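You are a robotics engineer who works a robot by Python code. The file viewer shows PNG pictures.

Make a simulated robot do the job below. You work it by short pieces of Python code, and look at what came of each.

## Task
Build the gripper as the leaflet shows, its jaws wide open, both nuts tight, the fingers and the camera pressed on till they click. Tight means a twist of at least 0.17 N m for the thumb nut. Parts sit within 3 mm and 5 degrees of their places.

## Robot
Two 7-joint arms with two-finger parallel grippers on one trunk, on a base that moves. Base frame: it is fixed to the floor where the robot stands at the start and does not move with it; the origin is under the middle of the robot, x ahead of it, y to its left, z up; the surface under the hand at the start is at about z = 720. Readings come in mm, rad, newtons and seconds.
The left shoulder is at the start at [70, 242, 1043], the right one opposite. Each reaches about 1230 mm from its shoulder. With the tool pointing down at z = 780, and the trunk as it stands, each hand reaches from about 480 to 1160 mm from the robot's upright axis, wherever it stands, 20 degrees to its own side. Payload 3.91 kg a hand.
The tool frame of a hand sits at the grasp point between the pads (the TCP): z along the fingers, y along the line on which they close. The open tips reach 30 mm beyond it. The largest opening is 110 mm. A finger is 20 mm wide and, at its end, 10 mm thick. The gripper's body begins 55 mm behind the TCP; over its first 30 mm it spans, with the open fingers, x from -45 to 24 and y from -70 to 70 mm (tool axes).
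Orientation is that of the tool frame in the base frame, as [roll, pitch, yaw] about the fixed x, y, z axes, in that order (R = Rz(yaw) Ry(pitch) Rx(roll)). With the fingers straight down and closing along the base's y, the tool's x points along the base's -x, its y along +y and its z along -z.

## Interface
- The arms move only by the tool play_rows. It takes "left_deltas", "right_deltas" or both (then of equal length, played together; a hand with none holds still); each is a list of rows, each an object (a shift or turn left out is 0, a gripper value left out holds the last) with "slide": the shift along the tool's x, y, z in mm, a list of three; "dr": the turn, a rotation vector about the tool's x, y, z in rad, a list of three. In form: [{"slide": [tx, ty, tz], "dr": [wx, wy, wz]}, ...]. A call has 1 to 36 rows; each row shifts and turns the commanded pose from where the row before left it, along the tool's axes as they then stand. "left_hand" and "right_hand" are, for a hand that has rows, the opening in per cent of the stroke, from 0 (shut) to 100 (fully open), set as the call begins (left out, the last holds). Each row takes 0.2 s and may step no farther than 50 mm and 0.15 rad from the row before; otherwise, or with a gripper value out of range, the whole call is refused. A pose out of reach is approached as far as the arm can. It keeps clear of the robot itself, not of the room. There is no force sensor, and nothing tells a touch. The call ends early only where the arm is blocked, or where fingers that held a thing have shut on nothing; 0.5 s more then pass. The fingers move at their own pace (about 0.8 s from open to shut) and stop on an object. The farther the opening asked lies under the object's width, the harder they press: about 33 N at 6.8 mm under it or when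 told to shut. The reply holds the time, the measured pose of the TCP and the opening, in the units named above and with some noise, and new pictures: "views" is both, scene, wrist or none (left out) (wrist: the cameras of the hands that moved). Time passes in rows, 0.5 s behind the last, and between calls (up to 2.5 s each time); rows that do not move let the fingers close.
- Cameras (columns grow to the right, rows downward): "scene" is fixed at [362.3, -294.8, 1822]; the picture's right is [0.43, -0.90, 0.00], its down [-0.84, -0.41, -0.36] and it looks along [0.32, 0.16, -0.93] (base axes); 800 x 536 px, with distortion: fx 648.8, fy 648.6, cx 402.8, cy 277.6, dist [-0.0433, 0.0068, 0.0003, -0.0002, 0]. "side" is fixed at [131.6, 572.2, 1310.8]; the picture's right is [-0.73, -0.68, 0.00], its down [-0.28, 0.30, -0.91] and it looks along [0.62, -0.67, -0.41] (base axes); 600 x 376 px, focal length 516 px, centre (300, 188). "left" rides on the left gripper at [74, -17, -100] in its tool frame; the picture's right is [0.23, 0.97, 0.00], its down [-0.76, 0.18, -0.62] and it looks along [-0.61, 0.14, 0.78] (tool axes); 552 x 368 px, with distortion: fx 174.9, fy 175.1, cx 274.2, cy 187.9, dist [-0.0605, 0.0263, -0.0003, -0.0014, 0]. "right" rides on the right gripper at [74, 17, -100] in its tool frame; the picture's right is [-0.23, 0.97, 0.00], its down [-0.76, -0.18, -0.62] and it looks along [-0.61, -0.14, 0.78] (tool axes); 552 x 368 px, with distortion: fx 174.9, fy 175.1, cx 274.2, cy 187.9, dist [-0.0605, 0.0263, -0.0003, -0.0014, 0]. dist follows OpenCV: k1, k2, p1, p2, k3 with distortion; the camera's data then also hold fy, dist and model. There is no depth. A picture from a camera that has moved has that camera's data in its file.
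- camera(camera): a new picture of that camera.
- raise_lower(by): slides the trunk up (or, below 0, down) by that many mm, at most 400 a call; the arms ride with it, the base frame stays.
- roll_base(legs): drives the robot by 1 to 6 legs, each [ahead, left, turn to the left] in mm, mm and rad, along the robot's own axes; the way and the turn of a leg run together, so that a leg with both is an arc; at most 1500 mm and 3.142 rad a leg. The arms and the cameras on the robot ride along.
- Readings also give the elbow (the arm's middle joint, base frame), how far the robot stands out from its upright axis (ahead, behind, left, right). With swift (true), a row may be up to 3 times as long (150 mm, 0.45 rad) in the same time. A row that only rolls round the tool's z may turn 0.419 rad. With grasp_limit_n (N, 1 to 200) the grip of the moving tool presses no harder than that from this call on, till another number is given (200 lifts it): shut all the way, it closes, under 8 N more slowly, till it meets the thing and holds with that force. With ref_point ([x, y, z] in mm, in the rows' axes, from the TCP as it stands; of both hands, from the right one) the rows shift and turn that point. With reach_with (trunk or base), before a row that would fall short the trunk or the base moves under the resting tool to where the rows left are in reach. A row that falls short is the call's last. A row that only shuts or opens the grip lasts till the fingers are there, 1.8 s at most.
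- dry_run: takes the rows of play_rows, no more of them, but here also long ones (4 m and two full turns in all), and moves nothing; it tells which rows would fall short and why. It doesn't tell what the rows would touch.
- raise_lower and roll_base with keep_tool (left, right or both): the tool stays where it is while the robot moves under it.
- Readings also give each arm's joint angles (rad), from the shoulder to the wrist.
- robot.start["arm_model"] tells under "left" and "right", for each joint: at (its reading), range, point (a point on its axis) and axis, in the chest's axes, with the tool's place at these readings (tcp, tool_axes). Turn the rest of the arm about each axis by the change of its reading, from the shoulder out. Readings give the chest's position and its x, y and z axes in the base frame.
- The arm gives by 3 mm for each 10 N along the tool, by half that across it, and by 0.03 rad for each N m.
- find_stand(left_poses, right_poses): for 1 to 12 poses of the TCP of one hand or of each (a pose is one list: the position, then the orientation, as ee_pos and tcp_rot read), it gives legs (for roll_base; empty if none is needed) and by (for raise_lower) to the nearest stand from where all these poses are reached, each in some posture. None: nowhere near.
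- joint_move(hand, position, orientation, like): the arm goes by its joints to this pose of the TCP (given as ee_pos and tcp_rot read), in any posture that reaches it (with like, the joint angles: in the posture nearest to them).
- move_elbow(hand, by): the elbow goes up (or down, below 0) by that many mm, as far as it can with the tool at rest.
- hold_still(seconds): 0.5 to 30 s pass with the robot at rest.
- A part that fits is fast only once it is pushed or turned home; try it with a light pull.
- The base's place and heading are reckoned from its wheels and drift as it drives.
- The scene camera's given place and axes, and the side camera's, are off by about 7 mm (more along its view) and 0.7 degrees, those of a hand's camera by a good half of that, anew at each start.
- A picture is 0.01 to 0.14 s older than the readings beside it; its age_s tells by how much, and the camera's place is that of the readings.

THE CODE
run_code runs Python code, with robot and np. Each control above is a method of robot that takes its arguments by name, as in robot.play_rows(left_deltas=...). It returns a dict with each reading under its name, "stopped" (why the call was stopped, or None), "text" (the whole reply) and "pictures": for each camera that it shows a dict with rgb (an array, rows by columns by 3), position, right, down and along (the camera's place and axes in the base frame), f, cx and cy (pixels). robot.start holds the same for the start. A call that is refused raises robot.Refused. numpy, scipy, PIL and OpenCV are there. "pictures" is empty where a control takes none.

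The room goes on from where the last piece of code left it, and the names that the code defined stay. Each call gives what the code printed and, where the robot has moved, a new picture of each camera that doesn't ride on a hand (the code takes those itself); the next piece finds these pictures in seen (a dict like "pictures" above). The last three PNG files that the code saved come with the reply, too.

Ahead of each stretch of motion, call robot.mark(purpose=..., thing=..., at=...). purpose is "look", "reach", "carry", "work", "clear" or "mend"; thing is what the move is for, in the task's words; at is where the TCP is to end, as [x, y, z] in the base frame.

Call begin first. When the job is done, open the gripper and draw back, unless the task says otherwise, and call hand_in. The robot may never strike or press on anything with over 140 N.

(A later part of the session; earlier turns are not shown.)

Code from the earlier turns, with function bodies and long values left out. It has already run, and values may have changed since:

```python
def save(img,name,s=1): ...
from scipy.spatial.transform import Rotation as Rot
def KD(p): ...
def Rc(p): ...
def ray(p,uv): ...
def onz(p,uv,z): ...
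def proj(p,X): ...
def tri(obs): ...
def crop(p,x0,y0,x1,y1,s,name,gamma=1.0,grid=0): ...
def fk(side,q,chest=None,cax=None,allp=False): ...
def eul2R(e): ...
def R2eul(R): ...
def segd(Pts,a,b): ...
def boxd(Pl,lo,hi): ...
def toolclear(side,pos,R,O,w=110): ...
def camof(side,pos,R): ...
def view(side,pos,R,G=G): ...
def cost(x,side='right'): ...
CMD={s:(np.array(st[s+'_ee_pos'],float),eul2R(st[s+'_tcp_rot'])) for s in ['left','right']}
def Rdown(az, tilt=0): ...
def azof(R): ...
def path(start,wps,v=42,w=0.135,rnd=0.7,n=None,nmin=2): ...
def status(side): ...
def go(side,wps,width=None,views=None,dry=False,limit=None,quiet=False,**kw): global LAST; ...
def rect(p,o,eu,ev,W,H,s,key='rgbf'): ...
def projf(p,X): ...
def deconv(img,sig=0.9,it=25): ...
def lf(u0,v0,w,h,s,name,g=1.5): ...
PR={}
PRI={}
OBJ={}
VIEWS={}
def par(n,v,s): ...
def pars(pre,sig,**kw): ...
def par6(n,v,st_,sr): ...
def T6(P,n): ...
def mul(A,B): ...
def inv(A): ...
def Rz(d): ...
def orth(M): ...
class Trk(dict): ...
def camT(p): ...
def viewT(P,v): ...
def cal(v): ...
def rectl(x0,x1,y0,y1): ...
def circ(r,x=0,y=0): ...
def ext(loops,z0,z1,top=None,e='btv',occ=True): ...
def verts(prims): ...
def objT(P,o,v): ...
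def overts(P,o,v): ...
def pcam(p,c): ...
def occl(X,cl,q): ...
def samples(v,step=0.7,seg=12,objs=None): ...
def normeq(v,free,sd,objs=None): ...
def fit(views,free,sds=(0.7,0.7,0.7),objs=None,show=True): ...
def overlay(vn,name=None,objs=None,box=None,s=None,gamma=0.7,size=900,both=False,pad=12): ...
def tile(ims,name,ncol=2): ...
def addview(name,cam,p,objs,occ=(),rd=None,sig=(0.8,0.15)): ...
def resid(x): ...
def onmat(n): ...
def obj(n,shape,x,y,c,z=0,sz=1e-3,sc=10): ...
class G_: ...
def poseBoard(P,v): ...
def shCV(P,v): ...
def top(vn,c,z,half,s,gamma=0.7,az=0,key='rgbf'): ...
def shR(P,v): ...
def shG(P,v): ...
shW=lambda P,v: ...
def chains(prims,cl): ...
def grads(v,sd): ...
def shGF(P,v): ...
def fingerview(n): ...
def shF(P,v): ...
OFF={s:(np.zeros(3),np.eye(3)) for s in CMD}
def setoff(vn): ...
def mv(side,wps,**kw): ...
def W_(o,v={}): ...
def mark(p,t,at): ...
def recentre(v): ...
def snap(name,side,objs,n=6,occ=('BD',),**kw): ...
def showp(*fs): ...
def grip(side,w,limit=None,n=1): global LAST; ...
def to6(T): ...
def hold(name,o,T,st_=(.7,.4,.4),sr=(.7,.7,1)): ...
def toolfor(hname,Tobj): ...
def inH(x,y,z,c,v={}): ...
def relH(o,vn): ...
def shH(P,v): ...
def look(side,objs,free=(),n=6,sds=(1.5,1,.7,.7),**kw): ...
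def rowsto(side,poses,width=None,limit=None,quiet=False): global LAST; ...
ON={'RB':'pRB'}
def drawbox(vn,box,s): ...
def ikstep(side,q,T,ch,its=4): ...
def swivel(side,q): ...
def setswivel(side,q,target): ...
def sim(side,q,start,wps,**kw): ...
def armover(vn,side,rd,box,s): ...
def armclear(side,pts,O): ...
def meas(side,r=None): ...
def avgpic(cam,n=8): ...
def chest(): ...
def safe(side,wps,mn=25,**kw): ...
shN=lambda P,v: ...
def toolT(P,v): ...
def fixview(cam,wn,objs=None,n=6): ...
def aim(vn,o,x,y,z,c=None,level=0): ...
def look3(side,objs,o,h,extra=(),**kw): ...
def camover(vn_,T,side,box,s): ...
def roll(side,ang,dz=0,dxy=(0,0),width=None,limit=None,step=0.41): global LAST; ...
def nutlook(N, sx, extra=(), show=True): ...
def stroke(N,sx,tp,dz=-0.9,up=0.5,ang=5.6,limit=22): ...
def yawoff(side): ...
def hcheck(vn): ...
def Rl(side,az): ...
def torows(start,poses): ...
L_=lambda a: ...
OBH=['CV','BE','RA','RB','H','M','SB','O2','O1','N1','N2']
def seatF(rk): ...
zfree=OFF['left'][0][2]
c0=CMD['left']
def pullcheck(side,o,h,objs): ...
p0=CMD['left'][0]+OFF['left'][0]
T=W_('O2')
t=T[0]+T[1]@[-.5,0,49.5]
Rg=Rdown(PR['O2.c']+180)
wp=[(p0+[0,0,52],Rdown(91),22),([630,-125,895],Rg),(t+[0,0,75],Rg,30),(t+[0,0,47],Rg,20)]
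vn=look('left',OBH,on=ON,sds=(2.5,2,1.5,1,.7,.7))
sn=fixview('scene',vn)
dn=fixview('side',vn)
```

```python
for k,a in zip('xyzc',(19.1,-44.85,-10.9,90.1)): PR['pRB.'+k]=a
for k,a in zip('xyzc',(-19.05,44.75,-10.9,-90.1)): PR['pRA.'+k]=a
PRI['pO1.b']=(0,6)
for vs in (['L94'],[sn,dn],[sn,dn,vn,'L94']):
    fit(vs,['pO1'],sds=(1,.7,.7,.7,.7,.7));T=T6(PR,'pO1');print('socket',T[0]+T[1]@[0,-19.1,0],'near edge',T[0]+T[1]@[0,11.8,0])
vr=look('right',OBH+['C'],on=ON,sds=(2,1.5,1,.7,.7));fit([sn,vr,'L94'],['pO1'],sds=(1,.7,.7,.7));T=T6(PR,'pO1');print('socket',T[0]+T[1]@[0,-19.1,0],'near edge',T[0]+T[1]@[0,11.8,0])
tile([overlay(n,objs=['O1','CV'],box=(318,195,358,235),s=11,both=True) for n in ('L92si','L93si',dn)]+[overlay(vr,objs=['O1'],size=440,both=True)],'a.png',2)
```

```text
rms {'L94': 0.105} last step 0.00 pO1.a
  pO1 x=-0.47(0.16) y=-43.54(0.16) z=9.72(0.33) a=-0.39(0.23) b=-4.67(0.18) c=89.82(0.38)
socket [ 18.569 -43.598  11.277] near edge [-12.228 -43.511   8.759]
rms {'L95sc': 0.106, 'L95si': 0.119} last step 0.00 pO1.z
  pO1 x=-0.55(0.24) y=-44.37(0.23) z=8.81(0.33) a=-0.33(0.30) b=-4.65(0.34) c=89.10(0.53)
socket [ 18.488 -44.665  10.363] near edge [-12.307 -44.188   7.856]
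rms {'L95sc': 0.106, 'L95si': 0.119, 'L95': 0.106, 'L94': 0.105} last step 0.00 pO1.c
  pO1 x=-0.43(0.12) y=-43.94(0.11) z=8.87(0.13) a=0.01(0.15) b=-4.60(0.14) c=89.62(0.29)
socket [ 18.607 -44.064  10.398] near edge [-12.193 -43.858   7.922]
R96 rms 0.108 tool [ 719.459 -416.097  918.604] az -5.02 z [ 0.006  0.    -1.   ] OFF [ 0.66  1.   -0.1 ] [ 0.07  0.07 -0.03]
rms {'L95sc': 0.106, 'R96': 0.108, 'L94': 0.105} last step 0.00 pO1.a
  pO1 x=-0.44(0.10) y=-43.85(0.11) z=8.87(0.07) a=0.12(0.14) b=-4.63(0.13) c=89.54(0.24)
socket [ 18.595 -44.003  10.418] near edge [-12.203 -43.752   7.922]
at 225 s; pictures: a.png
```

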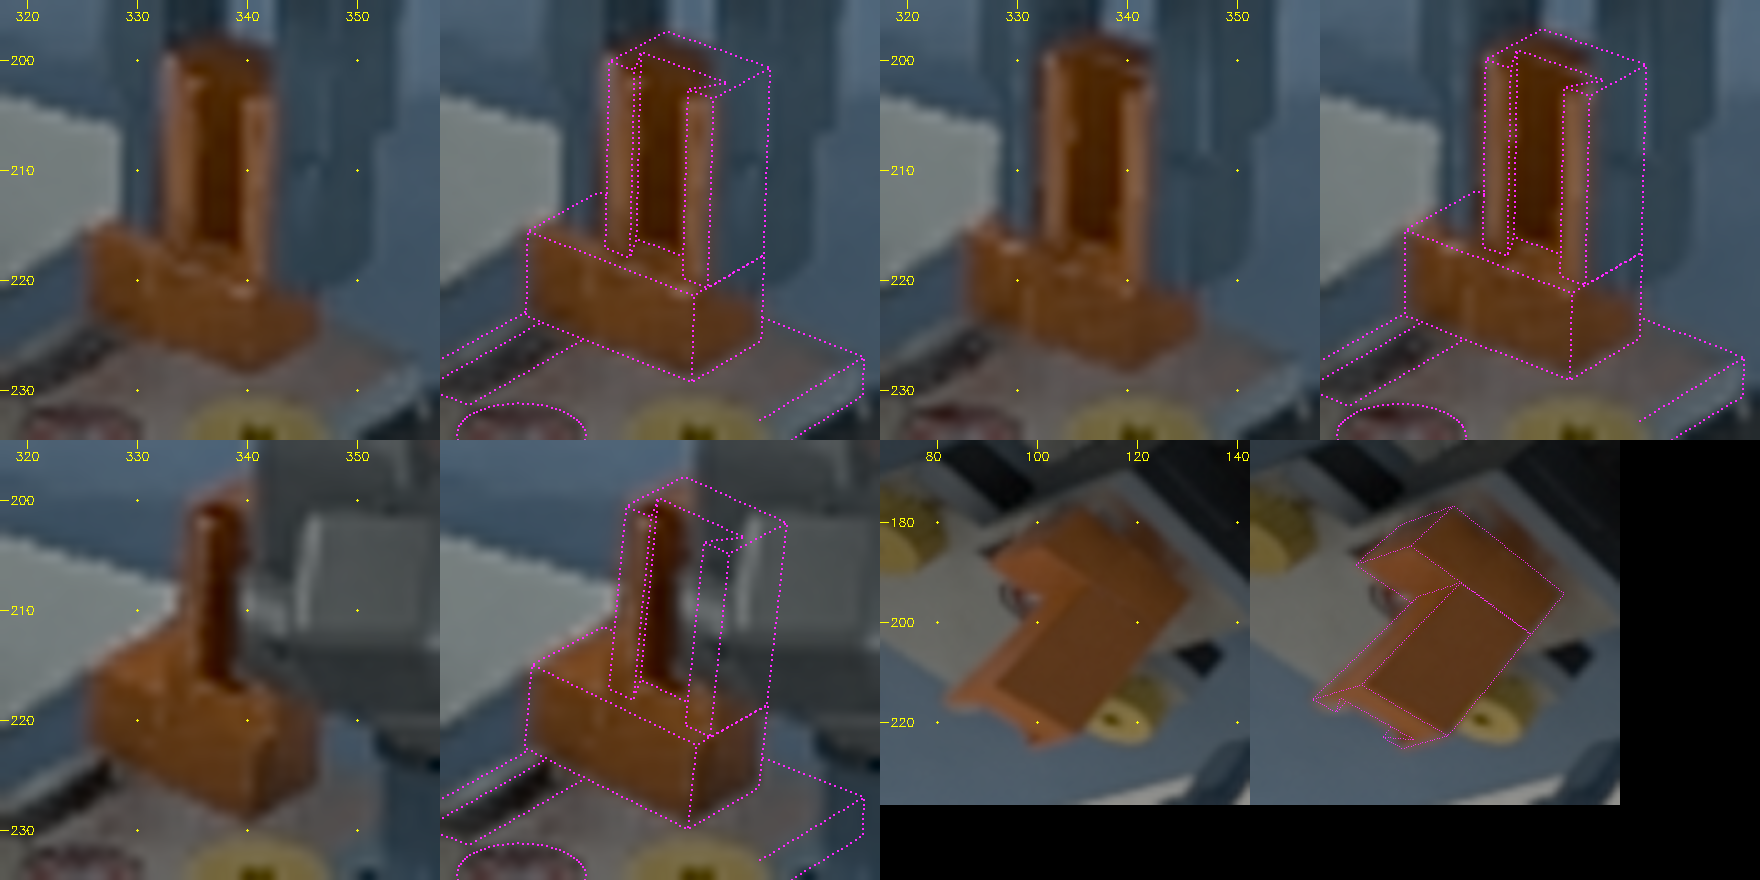

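```python
import inspect
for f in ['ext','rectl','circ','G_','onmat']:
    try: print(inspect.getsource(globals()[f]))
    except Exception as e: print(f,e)
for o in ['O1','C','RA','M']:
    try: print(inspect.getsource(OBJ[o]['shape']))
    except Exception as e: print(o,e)
print(list(OBJ)); print(ON); print(OBH)
print(sorted(set(k.split('.')[0] for k in PR if not k[0] in 'LRSD' or len(k.split('.')[0])<2)))
showp('O2','pO1','pRA','pRB','H','C')
print(CMD,OFF)
```

```text
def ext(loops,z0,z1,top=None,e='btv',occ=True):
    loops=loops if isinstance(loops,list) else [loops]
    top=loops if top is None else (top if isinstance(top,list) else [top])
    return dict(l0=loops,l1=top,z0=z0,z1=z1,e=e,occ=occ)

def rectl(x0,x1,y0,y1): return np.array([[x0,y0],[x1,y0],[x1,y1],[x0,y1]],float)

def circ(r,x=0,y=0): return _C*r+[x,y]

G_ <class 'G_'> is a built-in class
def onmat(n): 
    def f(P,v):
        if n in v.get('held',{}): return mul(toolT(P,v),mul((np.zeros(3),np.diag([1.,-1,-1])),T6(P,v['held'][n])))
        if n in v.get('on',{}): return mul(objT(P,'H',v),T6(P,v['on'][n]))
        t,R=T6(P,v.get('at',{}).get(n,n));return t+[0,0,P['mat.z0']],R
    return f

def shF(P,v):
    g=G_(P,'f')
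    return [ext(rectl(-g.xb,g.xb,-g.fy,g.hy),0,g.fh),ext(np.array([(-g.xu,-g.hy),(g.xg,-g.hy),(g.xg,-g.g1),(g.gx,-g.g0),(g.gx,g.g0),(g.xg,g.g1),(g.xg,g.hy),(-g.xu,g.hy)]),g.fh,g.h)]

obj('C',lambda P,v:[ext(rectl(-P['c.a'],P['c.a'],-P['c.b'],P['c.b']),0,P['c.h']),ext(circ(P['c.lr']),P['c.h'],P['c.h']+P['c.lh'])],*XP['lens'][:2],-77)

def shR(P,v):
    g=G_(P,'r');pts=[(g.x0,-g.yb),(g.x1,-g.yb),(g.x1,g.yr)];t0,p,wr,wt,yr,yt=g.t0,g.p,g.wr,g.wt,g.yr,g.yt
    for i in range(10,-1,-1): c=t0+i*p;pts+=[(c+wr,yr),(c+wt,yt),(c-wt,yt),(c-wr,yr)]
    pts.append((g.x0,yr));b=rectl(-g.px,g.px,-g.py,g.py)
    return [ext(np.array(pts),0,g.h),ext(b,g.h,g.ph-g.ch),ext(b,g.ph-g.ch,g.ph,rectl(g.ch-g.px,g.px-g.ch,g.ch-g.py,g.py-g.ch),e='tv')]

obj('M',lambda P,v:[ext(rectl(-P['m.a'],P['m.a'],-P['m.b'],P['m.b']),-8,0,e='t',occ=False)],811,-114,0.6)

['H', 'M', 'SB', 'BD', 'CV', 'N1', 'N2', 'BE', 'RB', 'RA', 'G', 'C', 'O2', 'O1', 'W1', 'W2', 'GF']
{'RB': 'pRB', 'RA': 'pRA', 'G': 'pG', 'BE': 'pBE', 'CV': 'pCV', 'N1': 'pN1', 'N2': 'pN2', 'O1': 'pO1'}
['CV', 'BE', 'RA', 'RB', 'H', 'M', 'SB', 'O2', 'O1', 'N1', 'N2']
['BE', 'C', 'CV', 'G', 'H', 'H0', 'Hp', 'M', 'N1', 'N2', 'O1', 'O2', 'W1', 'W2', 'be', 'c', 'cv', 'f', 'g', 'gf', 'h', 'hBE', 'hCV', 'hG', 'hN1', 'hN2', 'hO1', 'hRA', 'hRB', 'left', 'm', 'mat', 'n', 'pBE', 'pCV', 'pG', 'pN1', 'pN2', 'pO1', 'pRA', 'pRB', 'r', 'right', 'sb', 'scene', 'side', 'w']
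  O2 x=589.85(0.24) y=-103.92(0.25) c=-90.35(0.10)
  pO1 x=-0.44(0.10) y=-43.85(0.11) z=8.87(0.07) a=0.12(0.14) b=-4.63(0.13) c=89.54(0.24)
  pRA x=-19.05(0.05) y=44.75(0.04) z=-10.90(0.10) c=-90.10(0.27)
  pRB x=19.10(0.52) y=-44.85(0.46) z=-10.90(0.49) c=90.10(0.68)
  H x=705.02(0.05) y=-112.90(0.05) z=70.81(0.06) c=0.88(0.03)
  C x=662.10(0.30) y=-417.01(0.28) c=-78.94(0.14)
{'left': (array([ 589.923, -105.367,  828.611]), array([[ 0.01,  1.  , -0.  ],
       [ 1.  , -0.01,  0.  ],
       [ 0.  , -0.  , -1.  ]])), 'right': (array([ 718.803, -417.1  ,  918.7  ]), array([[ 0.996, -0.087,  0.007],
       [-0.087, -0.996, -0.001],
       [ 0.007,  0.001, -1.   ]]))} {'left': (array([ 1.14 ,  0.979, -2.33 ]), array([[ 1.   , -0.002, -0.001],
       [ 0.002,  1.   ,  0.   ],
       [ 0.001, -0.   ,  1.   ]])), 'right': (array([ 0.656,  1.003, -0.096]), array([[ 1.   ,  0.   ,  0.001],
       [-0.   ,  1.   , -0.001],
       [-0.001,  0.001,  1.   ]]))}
at 225 s; pictures: none, as the robot has not moved
```

```python
pl=avgpic('left',6);ps=avgpic('scene',6);pd=avgpic('side',6)
crop(pl,0,0,552,368,2,'a.png',0.7);crop(ps,0,0,800,536,2,'b.png',0.8);crop(pd,0,0,600,376,2,'c.png',0.8)
print(t,azof(Rg));showp('f','r','hO1','cv','n')
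```

```text
[ 589.848 -103.421  779.428] 89.65394250315009
  f xb=10.48(0.03) xf=10.50(2.00) hy=11.76(0.02) fy=26.83(0.05) fh=17.78(0.06) h=55.73(0.06) xt=4.00(2.00) gx=-0.23(0.05) g0=9.82(0.11) g1=6.04(0.04) xu=10.23(0.04) xg=6.53(0.04)
  r x0=-13.03(0.22) x1=58.34(0.06) yb=4.37(0.04) yr=4.33(0.04) yt=8.69(0.05) t0=-8.48(0.03) h=10.24(0.10) px=7.06(0.02) py=4.39(0.02) ph=31.66(0.11) wr=1.88(0.03) wt=0.54(0.03) ch=1.61(0.02) p=6.28(0.01)
  hO1 x=1.29(0.16) y=0.01(0.17) z=-49.83(0.25) a=0.17(0.23) b=0.37(0.20) c=0.03(0.42)
  cv hx=28.93(0.03) hy=63.47(0.06) ex=50.91(0.06) ey=12.03(0.04) sx=39.99(0.07) r=11.52(0.04) s0=14.08(0.04) s1=24.19(0.05) y0=2.05(0.07) y1=54.40(0.08) t=8.09(0.07) hr=3.54(0.06)
  n r=12.07(0.03) h=15.11(0.11) ri=3.34(0.06) hz=4.84(0.54)
at 225 s; pictures: a.png, b.png, c.png
```

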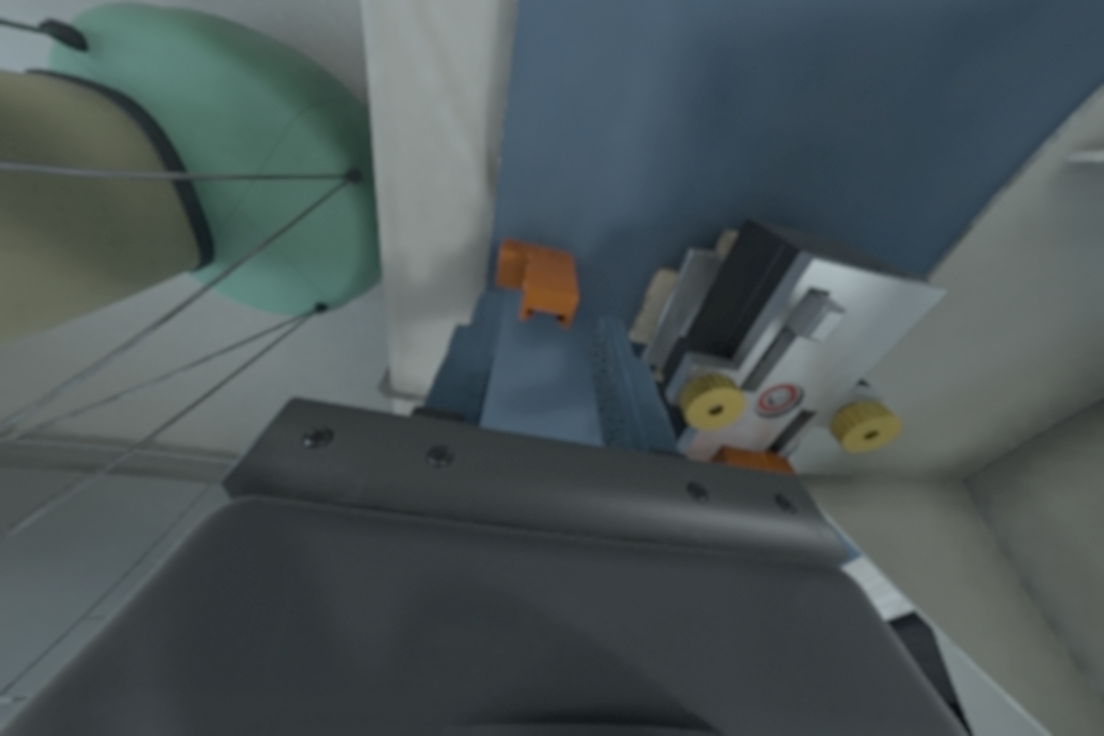

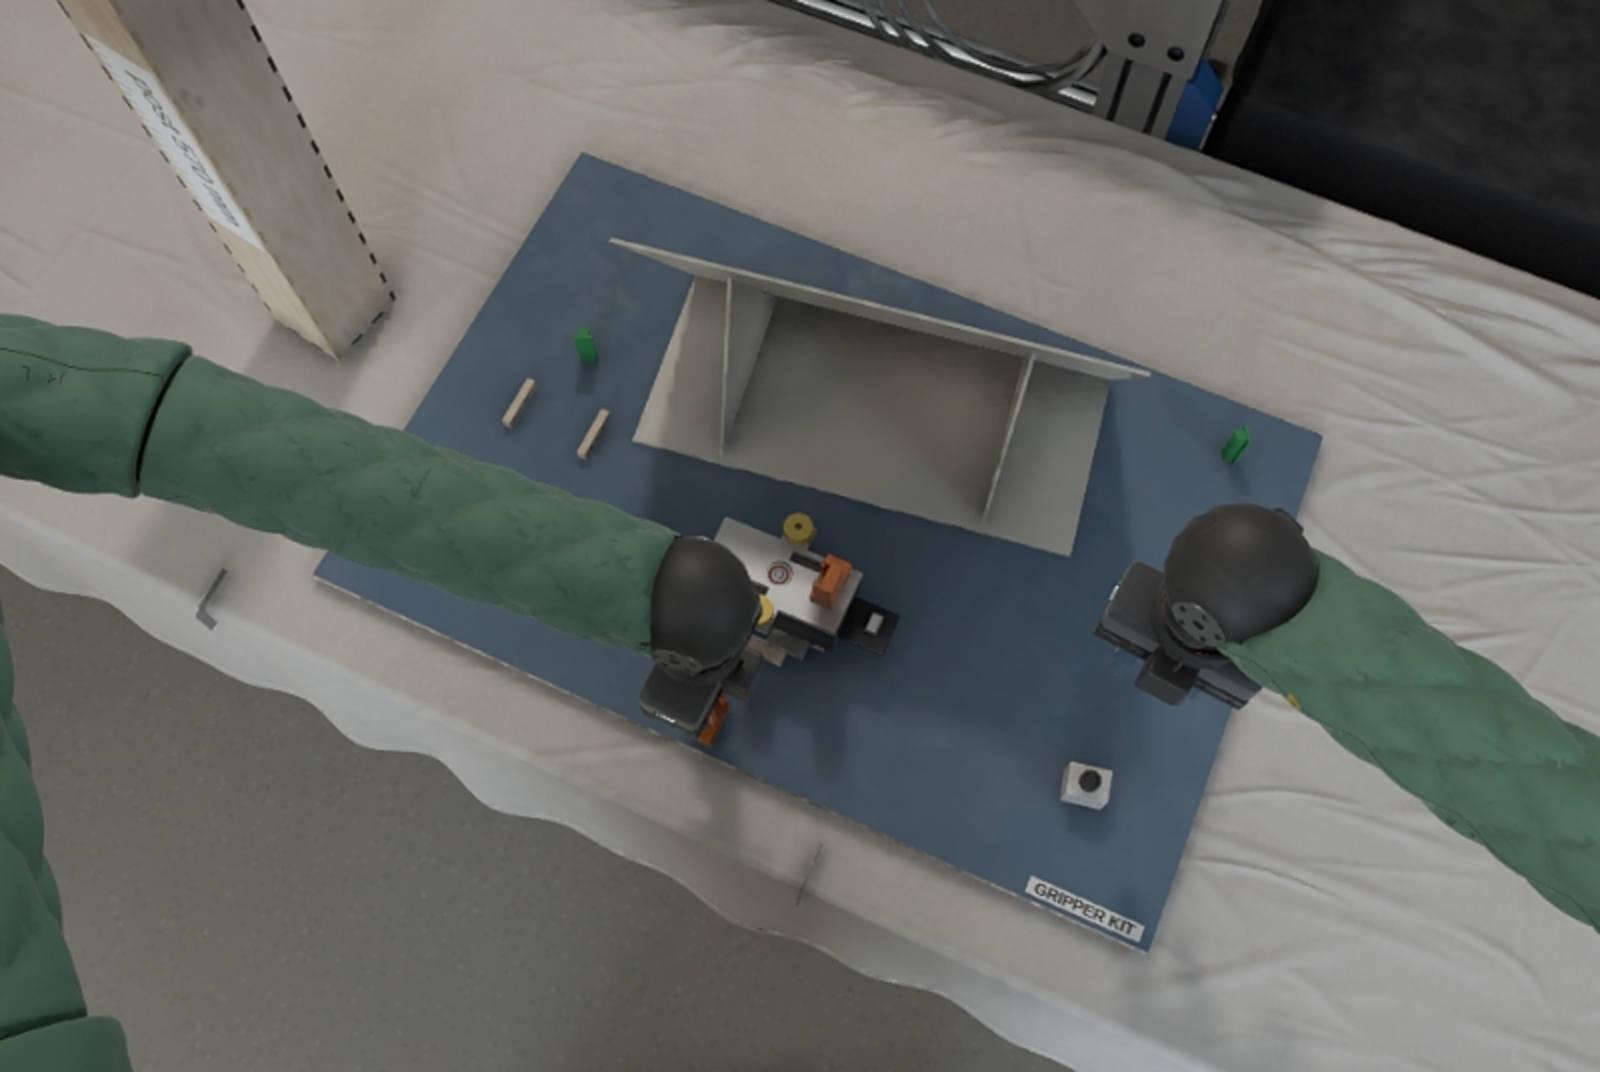

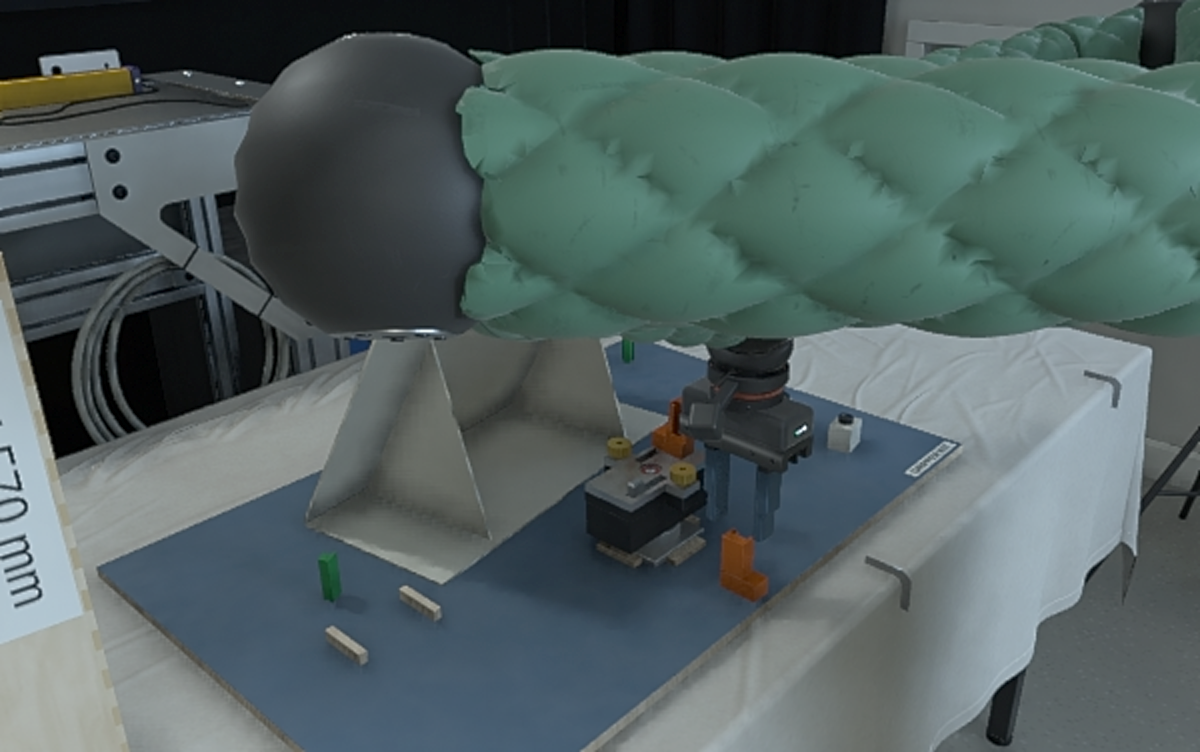

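```python
mark('reach','second finger',t)
mv('left',[(t,Rg)])
vn=look('left',OBH,['O2'],on=ON)
print('target',t,azof(Rg));overlay(vn,'a.png',['O2','N1','N2','CV','RA'],both=True)
```

```text
left t 225.6 pos [ 590.507 -105.79   779.4  ] err [ 1.8 -1.4 -2.4] roterr deg [ 0.04 -0.13  0.03] az 89.5 w 40.4 q [1.653, 0.874, -2.138, 2.199, 1.292, -1.136, -0.209] elb [457.4, 322.4, 1194.9] chest [27.7, -315.2, 1184.6] stop None
L97 rms 0.115 tool [ 591.529 -103.459  780.845] az 89.74 z [-0.002 -0.001 -1.   ] OFF [ 2.82  0.94 -0.91] [-0.07  0.06  0.22]
  O2 x=590.21(0.08) y=-104.30(0.10) c=-89.73(0.35)
target [ 589.848 -103.421  779.428] 89.65394250315009
at 226 s; pictures: scene, side, a.png
```

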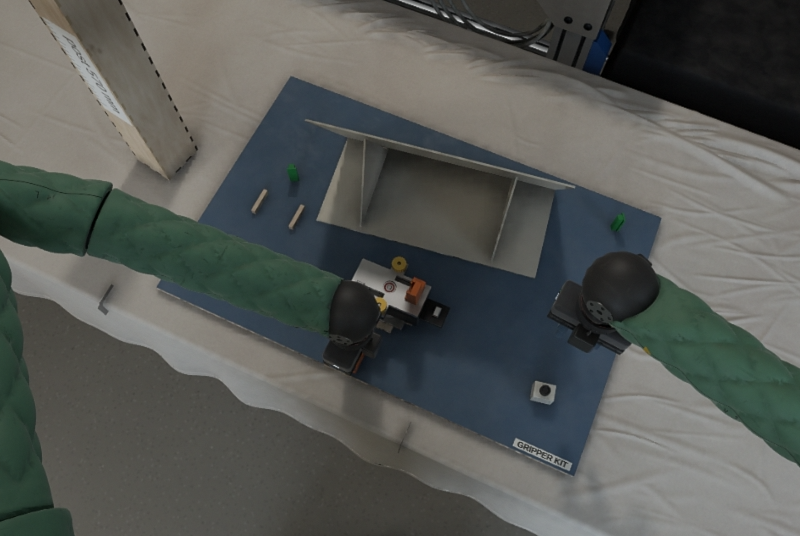

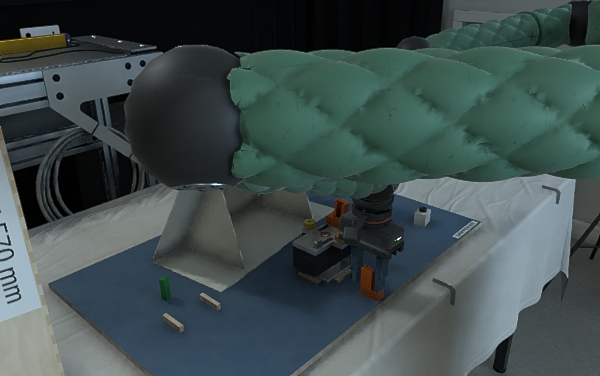

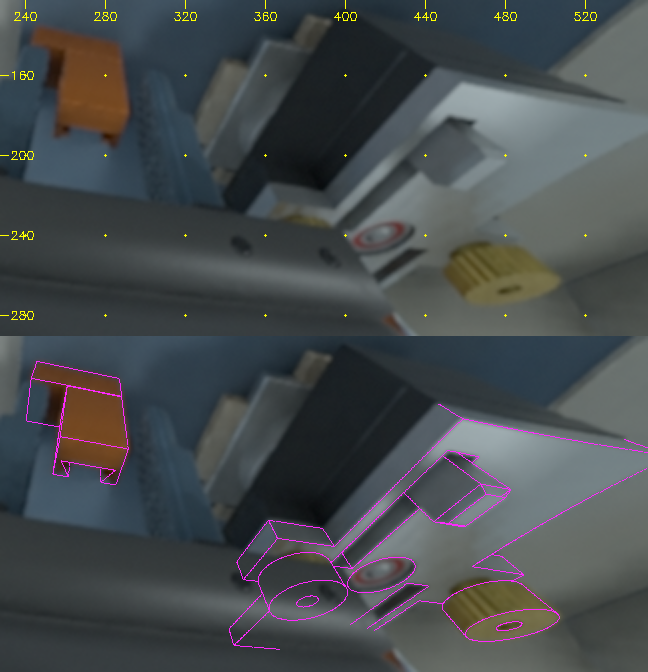

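```python
grip('left',0)
T=toolT(PR,VIEWS[vn]);PR['O2.x']=T[0][0];PR['O2.c']=azof(T[1])-180
hold('hO2','O2',T)
vn=look('left',OBH,['hO2'],held={'O2':'hO2'},on=ON)
sx,sy,sc=seatF('pRA');print(sx,sy,sc)
Tt=toolfor('hO2',inH(sx,sy,27,sc));print(Tt[0],azof(Tt[1]))
T=toolT(PR,VIEWS[vn])
wps=[(T[0]+[0,0,45],T[1]),(np.array([610,-88,Tt[0][2]+6]),Tt[1]),(Tt[0]+[-30,0,8],Tt[1]),(Tt[0],Tt[1])]
safe('left',wps)
for p,R in path(T,wps): print(p,(p-[0,0,50.9]-W_('H')[0]).round(1))
```

```text
left t 226.3 pos [ 590.207 -105.791  778.9  ] err [ 1.5 -1.4 -2.9] roterr deg [-0.07 -0.    0.03] az 89.5 w 23.3 q [1.653, 0.874, -2.138, 2.199, 1.293, -1.136, -0.209] elb [457.2, 321.6, 1196.3] chest [27.5, -315.3, 1184.1] stop None
hO2 [  -0.797   -0.084  -50.918   -0.09    -0.054 -180.   ]
L98 rms 0.115 tool [ 590.824 -103.552  779.808] az 89.70 z [-0.002 -0.002 -1.   ] OFF [ 2.12  0.85 -1.95] [-0.12  0.08  0.19]
  hO2 x=-1.29(0.18) y=-0.09(0.18) z=-50.97(0.35) a=0.58(0.32) b=-0.48(0.22) c=-179.67(0.47)
   O2 in housing frame [-114.09    9.71  -71.9     0.38    0.69  -90.85]
0.04997090904368662 44.71666422821149 -90.1
[703.765 -66.479 878.698] 90.44460861125546
7 rows, clear [199. 113. 354.  80.] margins [1.17 1.28 0.44 0.28 1.33 0.78 2.54] q7 end -0.46
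[ 590.824 -103.552  792.052] [-114.2    9.4  -59.6]
[ 593.896 -101.061  828.003] [-111.1   11.8  -23.6]
[603.261 -93.731 861.916] [-101.8   19.2   10.3]
[624.032 -83.703 882.275] [-81.   29.2  30.6]
[656.818 -72.764 885.667] [-48.2  40.1  34. ]
[691.934 -66.479 881.853] [-13.1  46.4  30.2]
[703.765 -66.479 878.698] [-1.3 46.4 27.1]
at 226 s; pictures: scene, side
```

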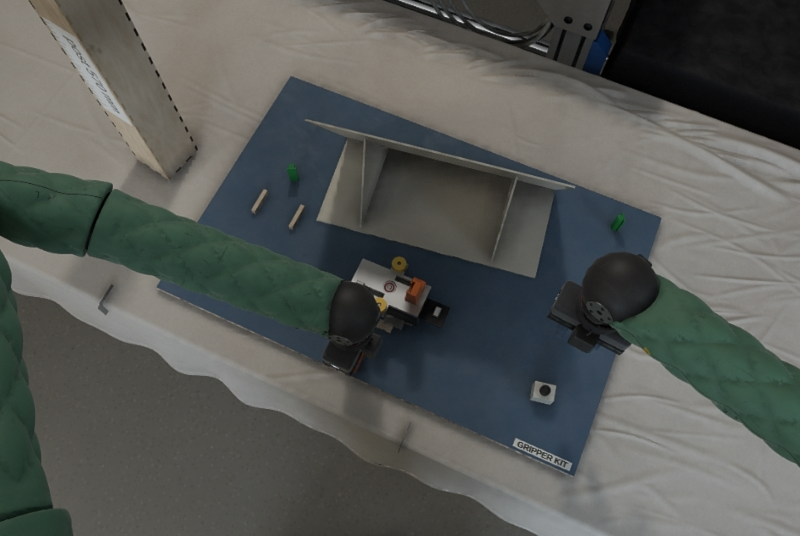

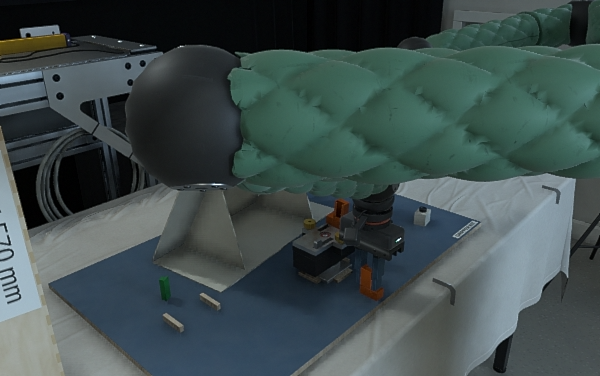

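```python
mark('carry','second finger',Tt[0])
mv('left',wps)
vn=look3('left',OBH,'O2','hO2',['pRA'])
tile([overlay(vn,None,['O2','N1','N2','CV','RA'],s=5,both=True)],'a.png',1)
tile([overlay(vn+'si',None,['O2','O1','N1','N2','CV','RA'],s=8,both=True)],'b.png',1)
```

```text
left t 228.2 pos [702.065 -68.661 878.5  ] err [ 0.4 -1.3 -2.1] roterr deg [-0.22 -0.05 -0.02] az 90.2 w 23.3 q [1.773, 0.899, -2.054, 2.025, 1.527, -1.208, -0.464] elb [445.7, 329.5, 1244.7] chest [28.1, -315.3, 1189.5] stop None
L99 rms 0.11 tool [702.941 -66.084 877.768] az 90.21 z [ 0.013 -0.008 -1.   ] OFF [ 1.29  1.24 -2.88] [-0.09 -0.09 -0.05]
  hO2 x=-1.46(0.18) y=-0.17(0.17) z=-50.83(0.35) a=0.35(0.33) b=-0.50(0.18) c=-179.24(0.50)
   O2 in housing frame [ -0.54  44.99  26.22   0.06  -0.41 -89.9 ]
   with fixed cameras [ -0.51  45.24  26.84  -0.11  -0.25 -90.18]
  hO2 x=-1.24(0.15) y=-0.17(0.16) z=-50.24(0.24) a=0.49(0.32) b=-0.35(0.16) c=-179.51(0.46)
  pRA x=-19.34(0.33) y=45.12(0.46) z=-10.89(0.36) c=-89.96(0.69)
tool [702.992 -66.044 877.801] az 90.21 z [ 0.013 -0.008 -1.   ] OFF [ 1.34  1.28 -2.85] [-0.1  -0.08 -0.04]
at 228 s; pictures: scene, side, a.png, b.png
```

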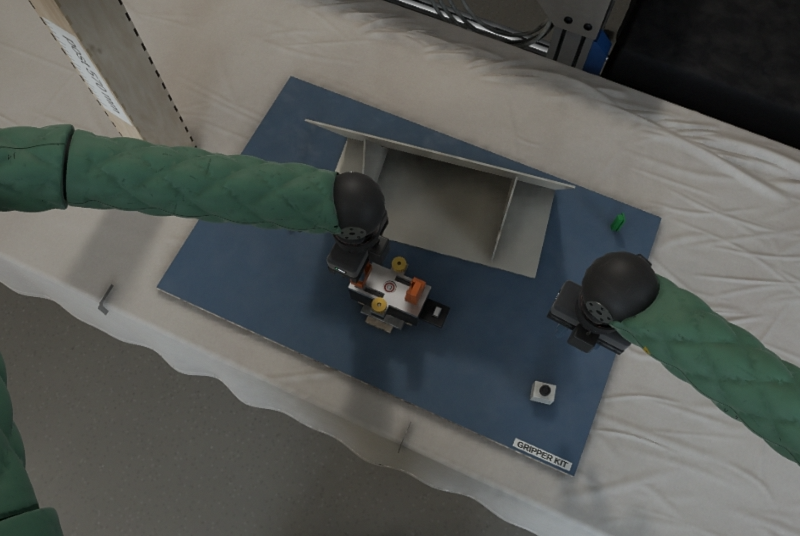

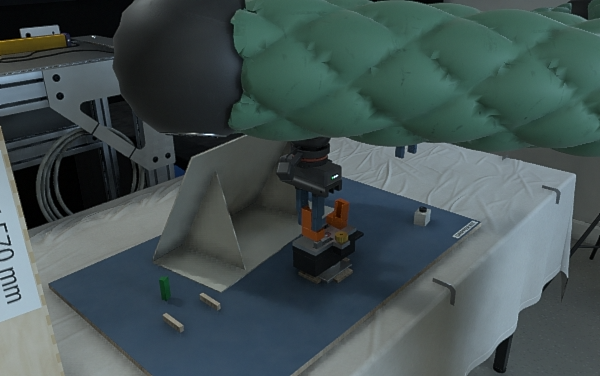

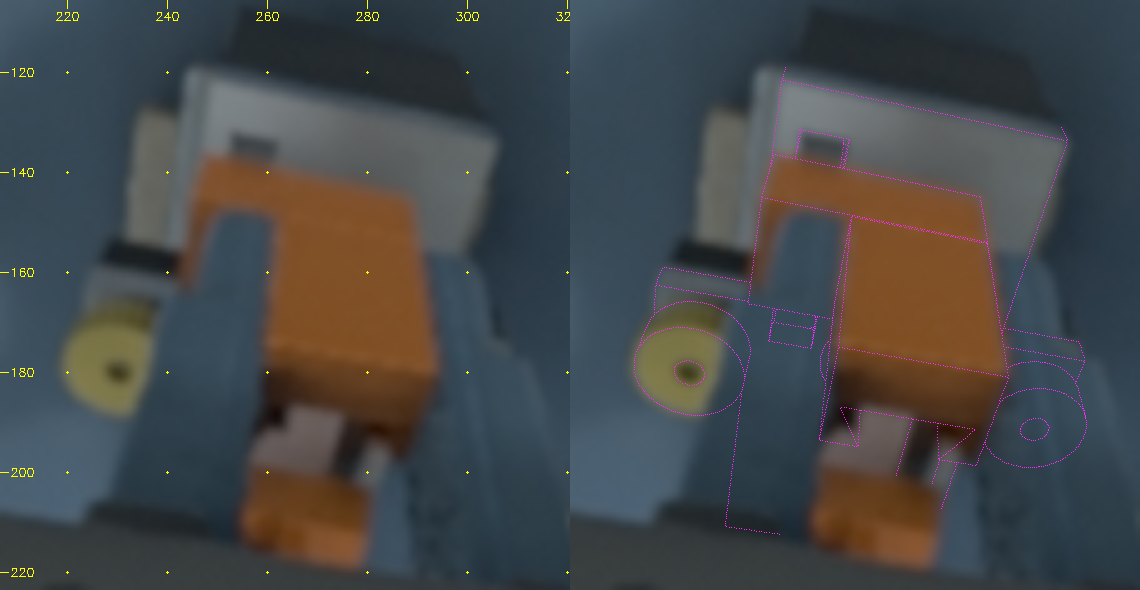

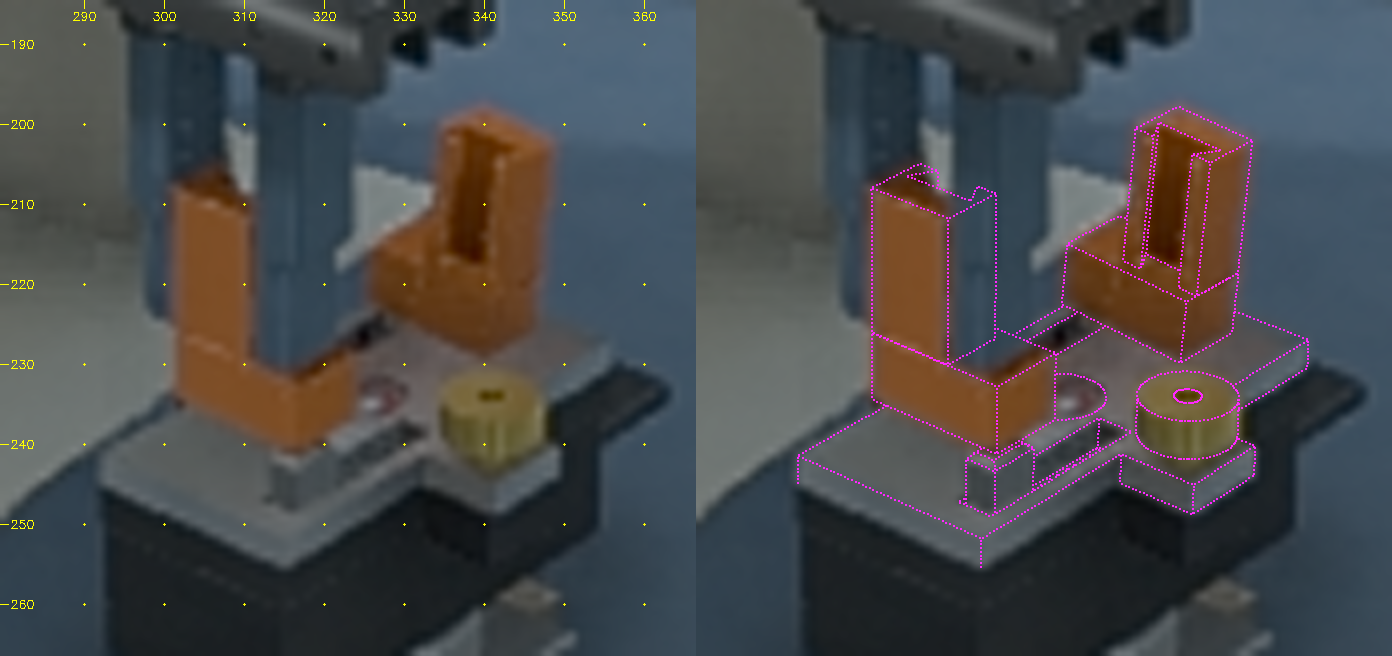

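```python
for k,x in zip('xyzc',(-19.1,44.85,-10.9,-90.05)): PR['pRA.'+k]=x
free_off=OFF['left'][0].copy()
ps_=[aim(vn,'O2',0,44.85,z,-90.05,.5) for z in (23,21.3,20,18.5,16.5,15)]
mark('carry','second finger',ps_[-1][0]+OFF['left'][0])
rowsto('left',ps_)
vn=look3('left',OBH,'O2','hO2')
tile([overlay(vn+'si',None,['O2','O1','N1','N2','CV','RA'],s=8,both=True)],'b.png',1)
```

```text
left t 229.6 pos [701.957 -66.562 866.8  ] err [-0.3  1.2 -2. ] roterr deg [-0.27 -0.18 -0.15] az 90.2 w 23.3 q [1.756, 0.895, -2.056, 2.018, 1.513, -1.196, -0.461] elb [446.3, 326.2, 1238.8] chest [28.2, -315.3, 1189.5] stop None
L100 rms 0.111 tool [703.032 -66.408 866.609] az 90.22 z [ 0.014 -0.009 -1.   ] OFF [ 0.76  1.35 -2.2 ] [-0.2  -0.27 -0.16]
  hO2 x=-1.53(0.19) y=-0.12(0.18) z=-50.79(0.36) a=0.40(0.40) b=-0.41(0.19) c=-179.48(0.55)
   O2 in housing frame [ -0.46  44.54  15.1   -0.09  -0.41 -90.13]
   with fixed cameras [ -0.43  44.73  15.54  -0.2   -0.2  -90.2 ]
  hO2 x=-1.37(0.16) y=-0.13(0.18) z=-50.37(0.26) a=0.60(0.38) b=-0.29(0.17) c=-179.55(0.50)
tool [703.067 -66.382 866.633] az 90.22 z [ 0.014 -0.009 -1.   ] OFF [ 0.8   1.38 -2.18] [-0.2  -0.26 -0.16]
at 230 s; pictures: scene, side, b.png
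```

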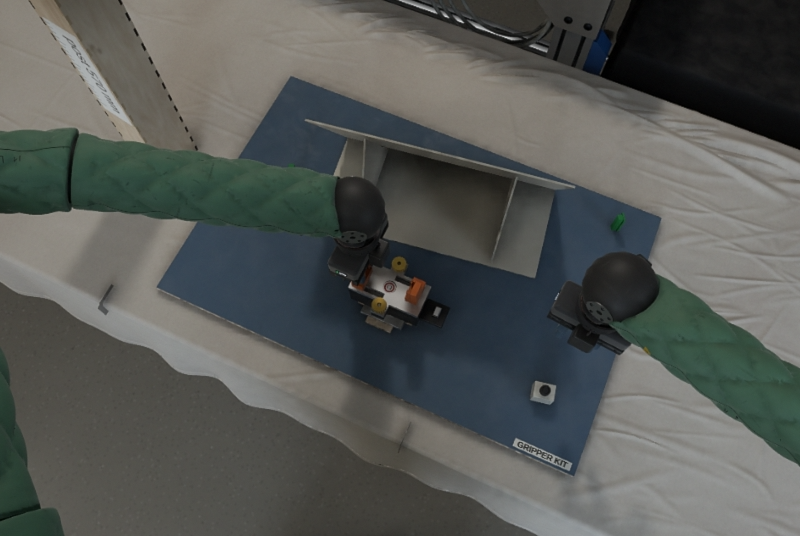

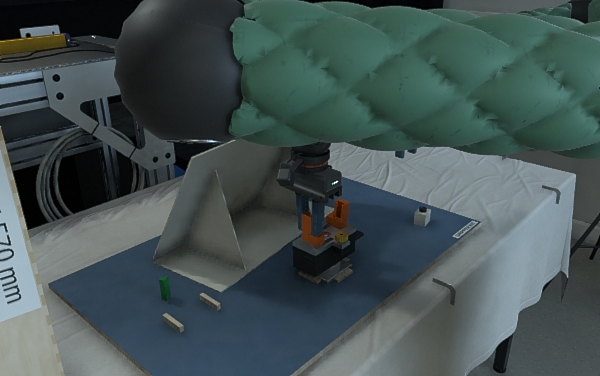

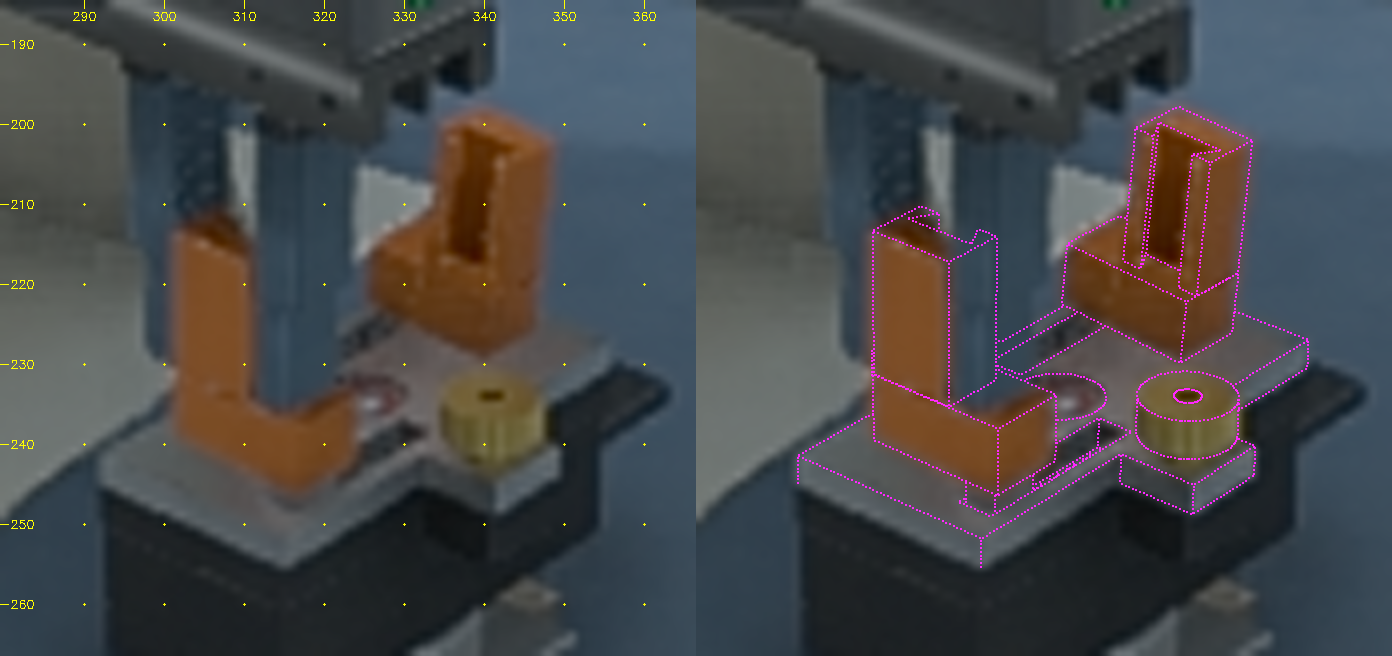

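```python
for n in VIEWS:
    v=VIEWS[n]
    if 'O1' in v.get('held',{}) and 'tool' not in v:
        sv={k:PR[k] for k in PR if k.startswith('hO1.')}
        vs=[m for m in (n,n+'sc',n+'si') if m in VIEWS]
        fit(vs,[n,'hO1'],show=False)
        T=toolT(PR,v);print(n,len(vs),'rel',relH('O1',n).round(2),'OFF',(T[0]-v['cmd'][0]).round(1),np.degrees(Rot.from_matrix(T[1]@v['cmd'][1].T).as_rotvec()).round(2),'h',[round(PR['hO1.'+k],2) for k in 'xyzabc'],'cmdz %.1f'%v['cmd'][0][2],'w',v['width'])
        PR.update(sv)
```

```text
L87 1 rel [-37.93 147.34 -70.51   0.17  -0.12 104.84] OFF [ 0.6  1.6 -2.7] [-0.14 -0.19  0.09] h [np.float64(1.36), np.float64(-0.12), np.float64(-49.99), np.float64(0.06), np.float64(0.05), np.float64(0.11)] cmdz 782.9 w 23.3
L88 3 rel [  0.22 -47.1   26.58  -0.17  -0.01  90.07] OFF [ 0.3 -0.6 -2.3] [-0.02 -0.13  0.35] h [np.float64(0.83), np.float64(-0.17), np.float64(-50.26), np.float64(-0.01), np.float64(0.38), np.float64(-0.27)] cmdz 879.9 w 23.4
L89 3 rel [ -0.07 -43.87  22.13  -0.11   0.09  90.07] OFF [ 0.2  0.2 -2.3] [ 0.07 -0.12  0.22] h [np.float64(1.0), np.float64(-0.11), np.float64(-50.03), np.float64(0.09), np.float64(0.4), np.float64(-0.2)] cmdz 875.2 w 23.4
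L90 3 rel [  0.3  -43.55  14.11  -0.07   0.05  90.15] OFF [ 0.4  1.3 -3.2] [-0.02 -0.15  0.24] h [np.float64(1.18), np.float64(-0.1), np.float64(-50.02), np.float64(0.07), np.float64(0.28), np.float64(-0.18)] cmdz 868.1 w 23.4
L91 3 rel [  0.33 -45.34   9.11  -0.05  -0.08  90.51] OFF [0.5 0.5 0.7] [ 0.03 -0.28  0.28] h [np.float64(1.3), np.float64(-0.14), np.float64(-49.86), np.float64(0.08), np.float64(0.3), np.float64(0.18)] cmdz 859.0 w 23.4
L92 3 rel [  0.21 -45.24   8.71   0.01  -0.24  90.56] OFF [0.2 0.4 5.8] [ 0.07 -0.48  0.29] h [np.float64(1.3), np.float64(-0.11), np.float64(-49.86), np.float64(0.1), np.float64(0.29), np.float64(0.22)] cmdz 853.5 w 23.4
L93 3 rel [  0.02 -44.55   9.48  -0.17   0.15  90.4 ] OFF [ 0.4  1.2 -5.7] [-0.05 -0.07  0.25] h [np.float64(1.28), np.float64(0.01), np.float64(-49.87), np.float64(0.19), np.float64(0.34), np.float64(0.06)] cmdz 865.7 w 23.4
at 230 s; pictures: none, as the robot has not moved
```

```python
v0=vn
ps_=[aim(v0,'O2',-0.2,44.85,z,-90.05,.5) for z in (13,11,9,7,5,3,1,0,0)]
mark('work','second finger',aim(v0,'O2',-0.2,44.85,9)[0]+OFF['left'][0])
cmdO2={z:aim(v0,'O2',-0.2,44.85,z,-90.05,.5) for z in (0,4,7,8.5,9,10,10.5,11,11.5,12)}
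rowsto('left',ps_)
vn=pullcheck('left','O2','hO2',OBH)
tile([overlay(vn+'si',None,['O2','O1','N1','N2','CV','RA'],s=8,both=True)],'b.png',1)
```

```text
left t 231.5 pos [702.966 -68.858 860.6  ] err [ 0.4 -1.1  7.3] roterr deg [ 0.08  0.48 -0.36] az 90.2 w 23.3 q [1.742, 0.883, -2.056, 2.002, 1.515, -1.203, -0.466] elb [452.4, 322.8, 1233.7] chest [26.8, -315.5, 1189.2] stop None
L101 rms 0.108 tool [704.031 -67.018 859.223] az 90.30 z [ 0.003  0.001 -1.   ] OFF [1.45 0.71 5.95] [ 0.23  0.3  -0.23]
  hO2 x=-0.95(0.23) y=-0.26(0.22) z=-50.92(0.37) a=0.43(0.36) b=-1.01(0.22) c=-179.56(0.55)
   O2 in housing frame [  0.09  44.98   7.56   1.05   0.27 -90.13]
  Hp x=705.00(0.06) y=-113.12(0.07) z=70.78(0.09) a=-0.14(0.07) b=-0.07(0.09) c=0.66(0.06)
  H x=705.02(0.05) y=-112.90(0.05) z=70.81(0.06) c=0.88(0.03)
tool [704.064 -67.103 859.244] az 90.29 z [ 0.002  0.001 -1.   ] OFF [1.48 0.62 5.97] [ 0.22  0.31 -0.25]
rel [ -0.069  44.927   8.133   0.821   0.522 -90.678]
at 232 s; pictures: scene, side, b.png
```

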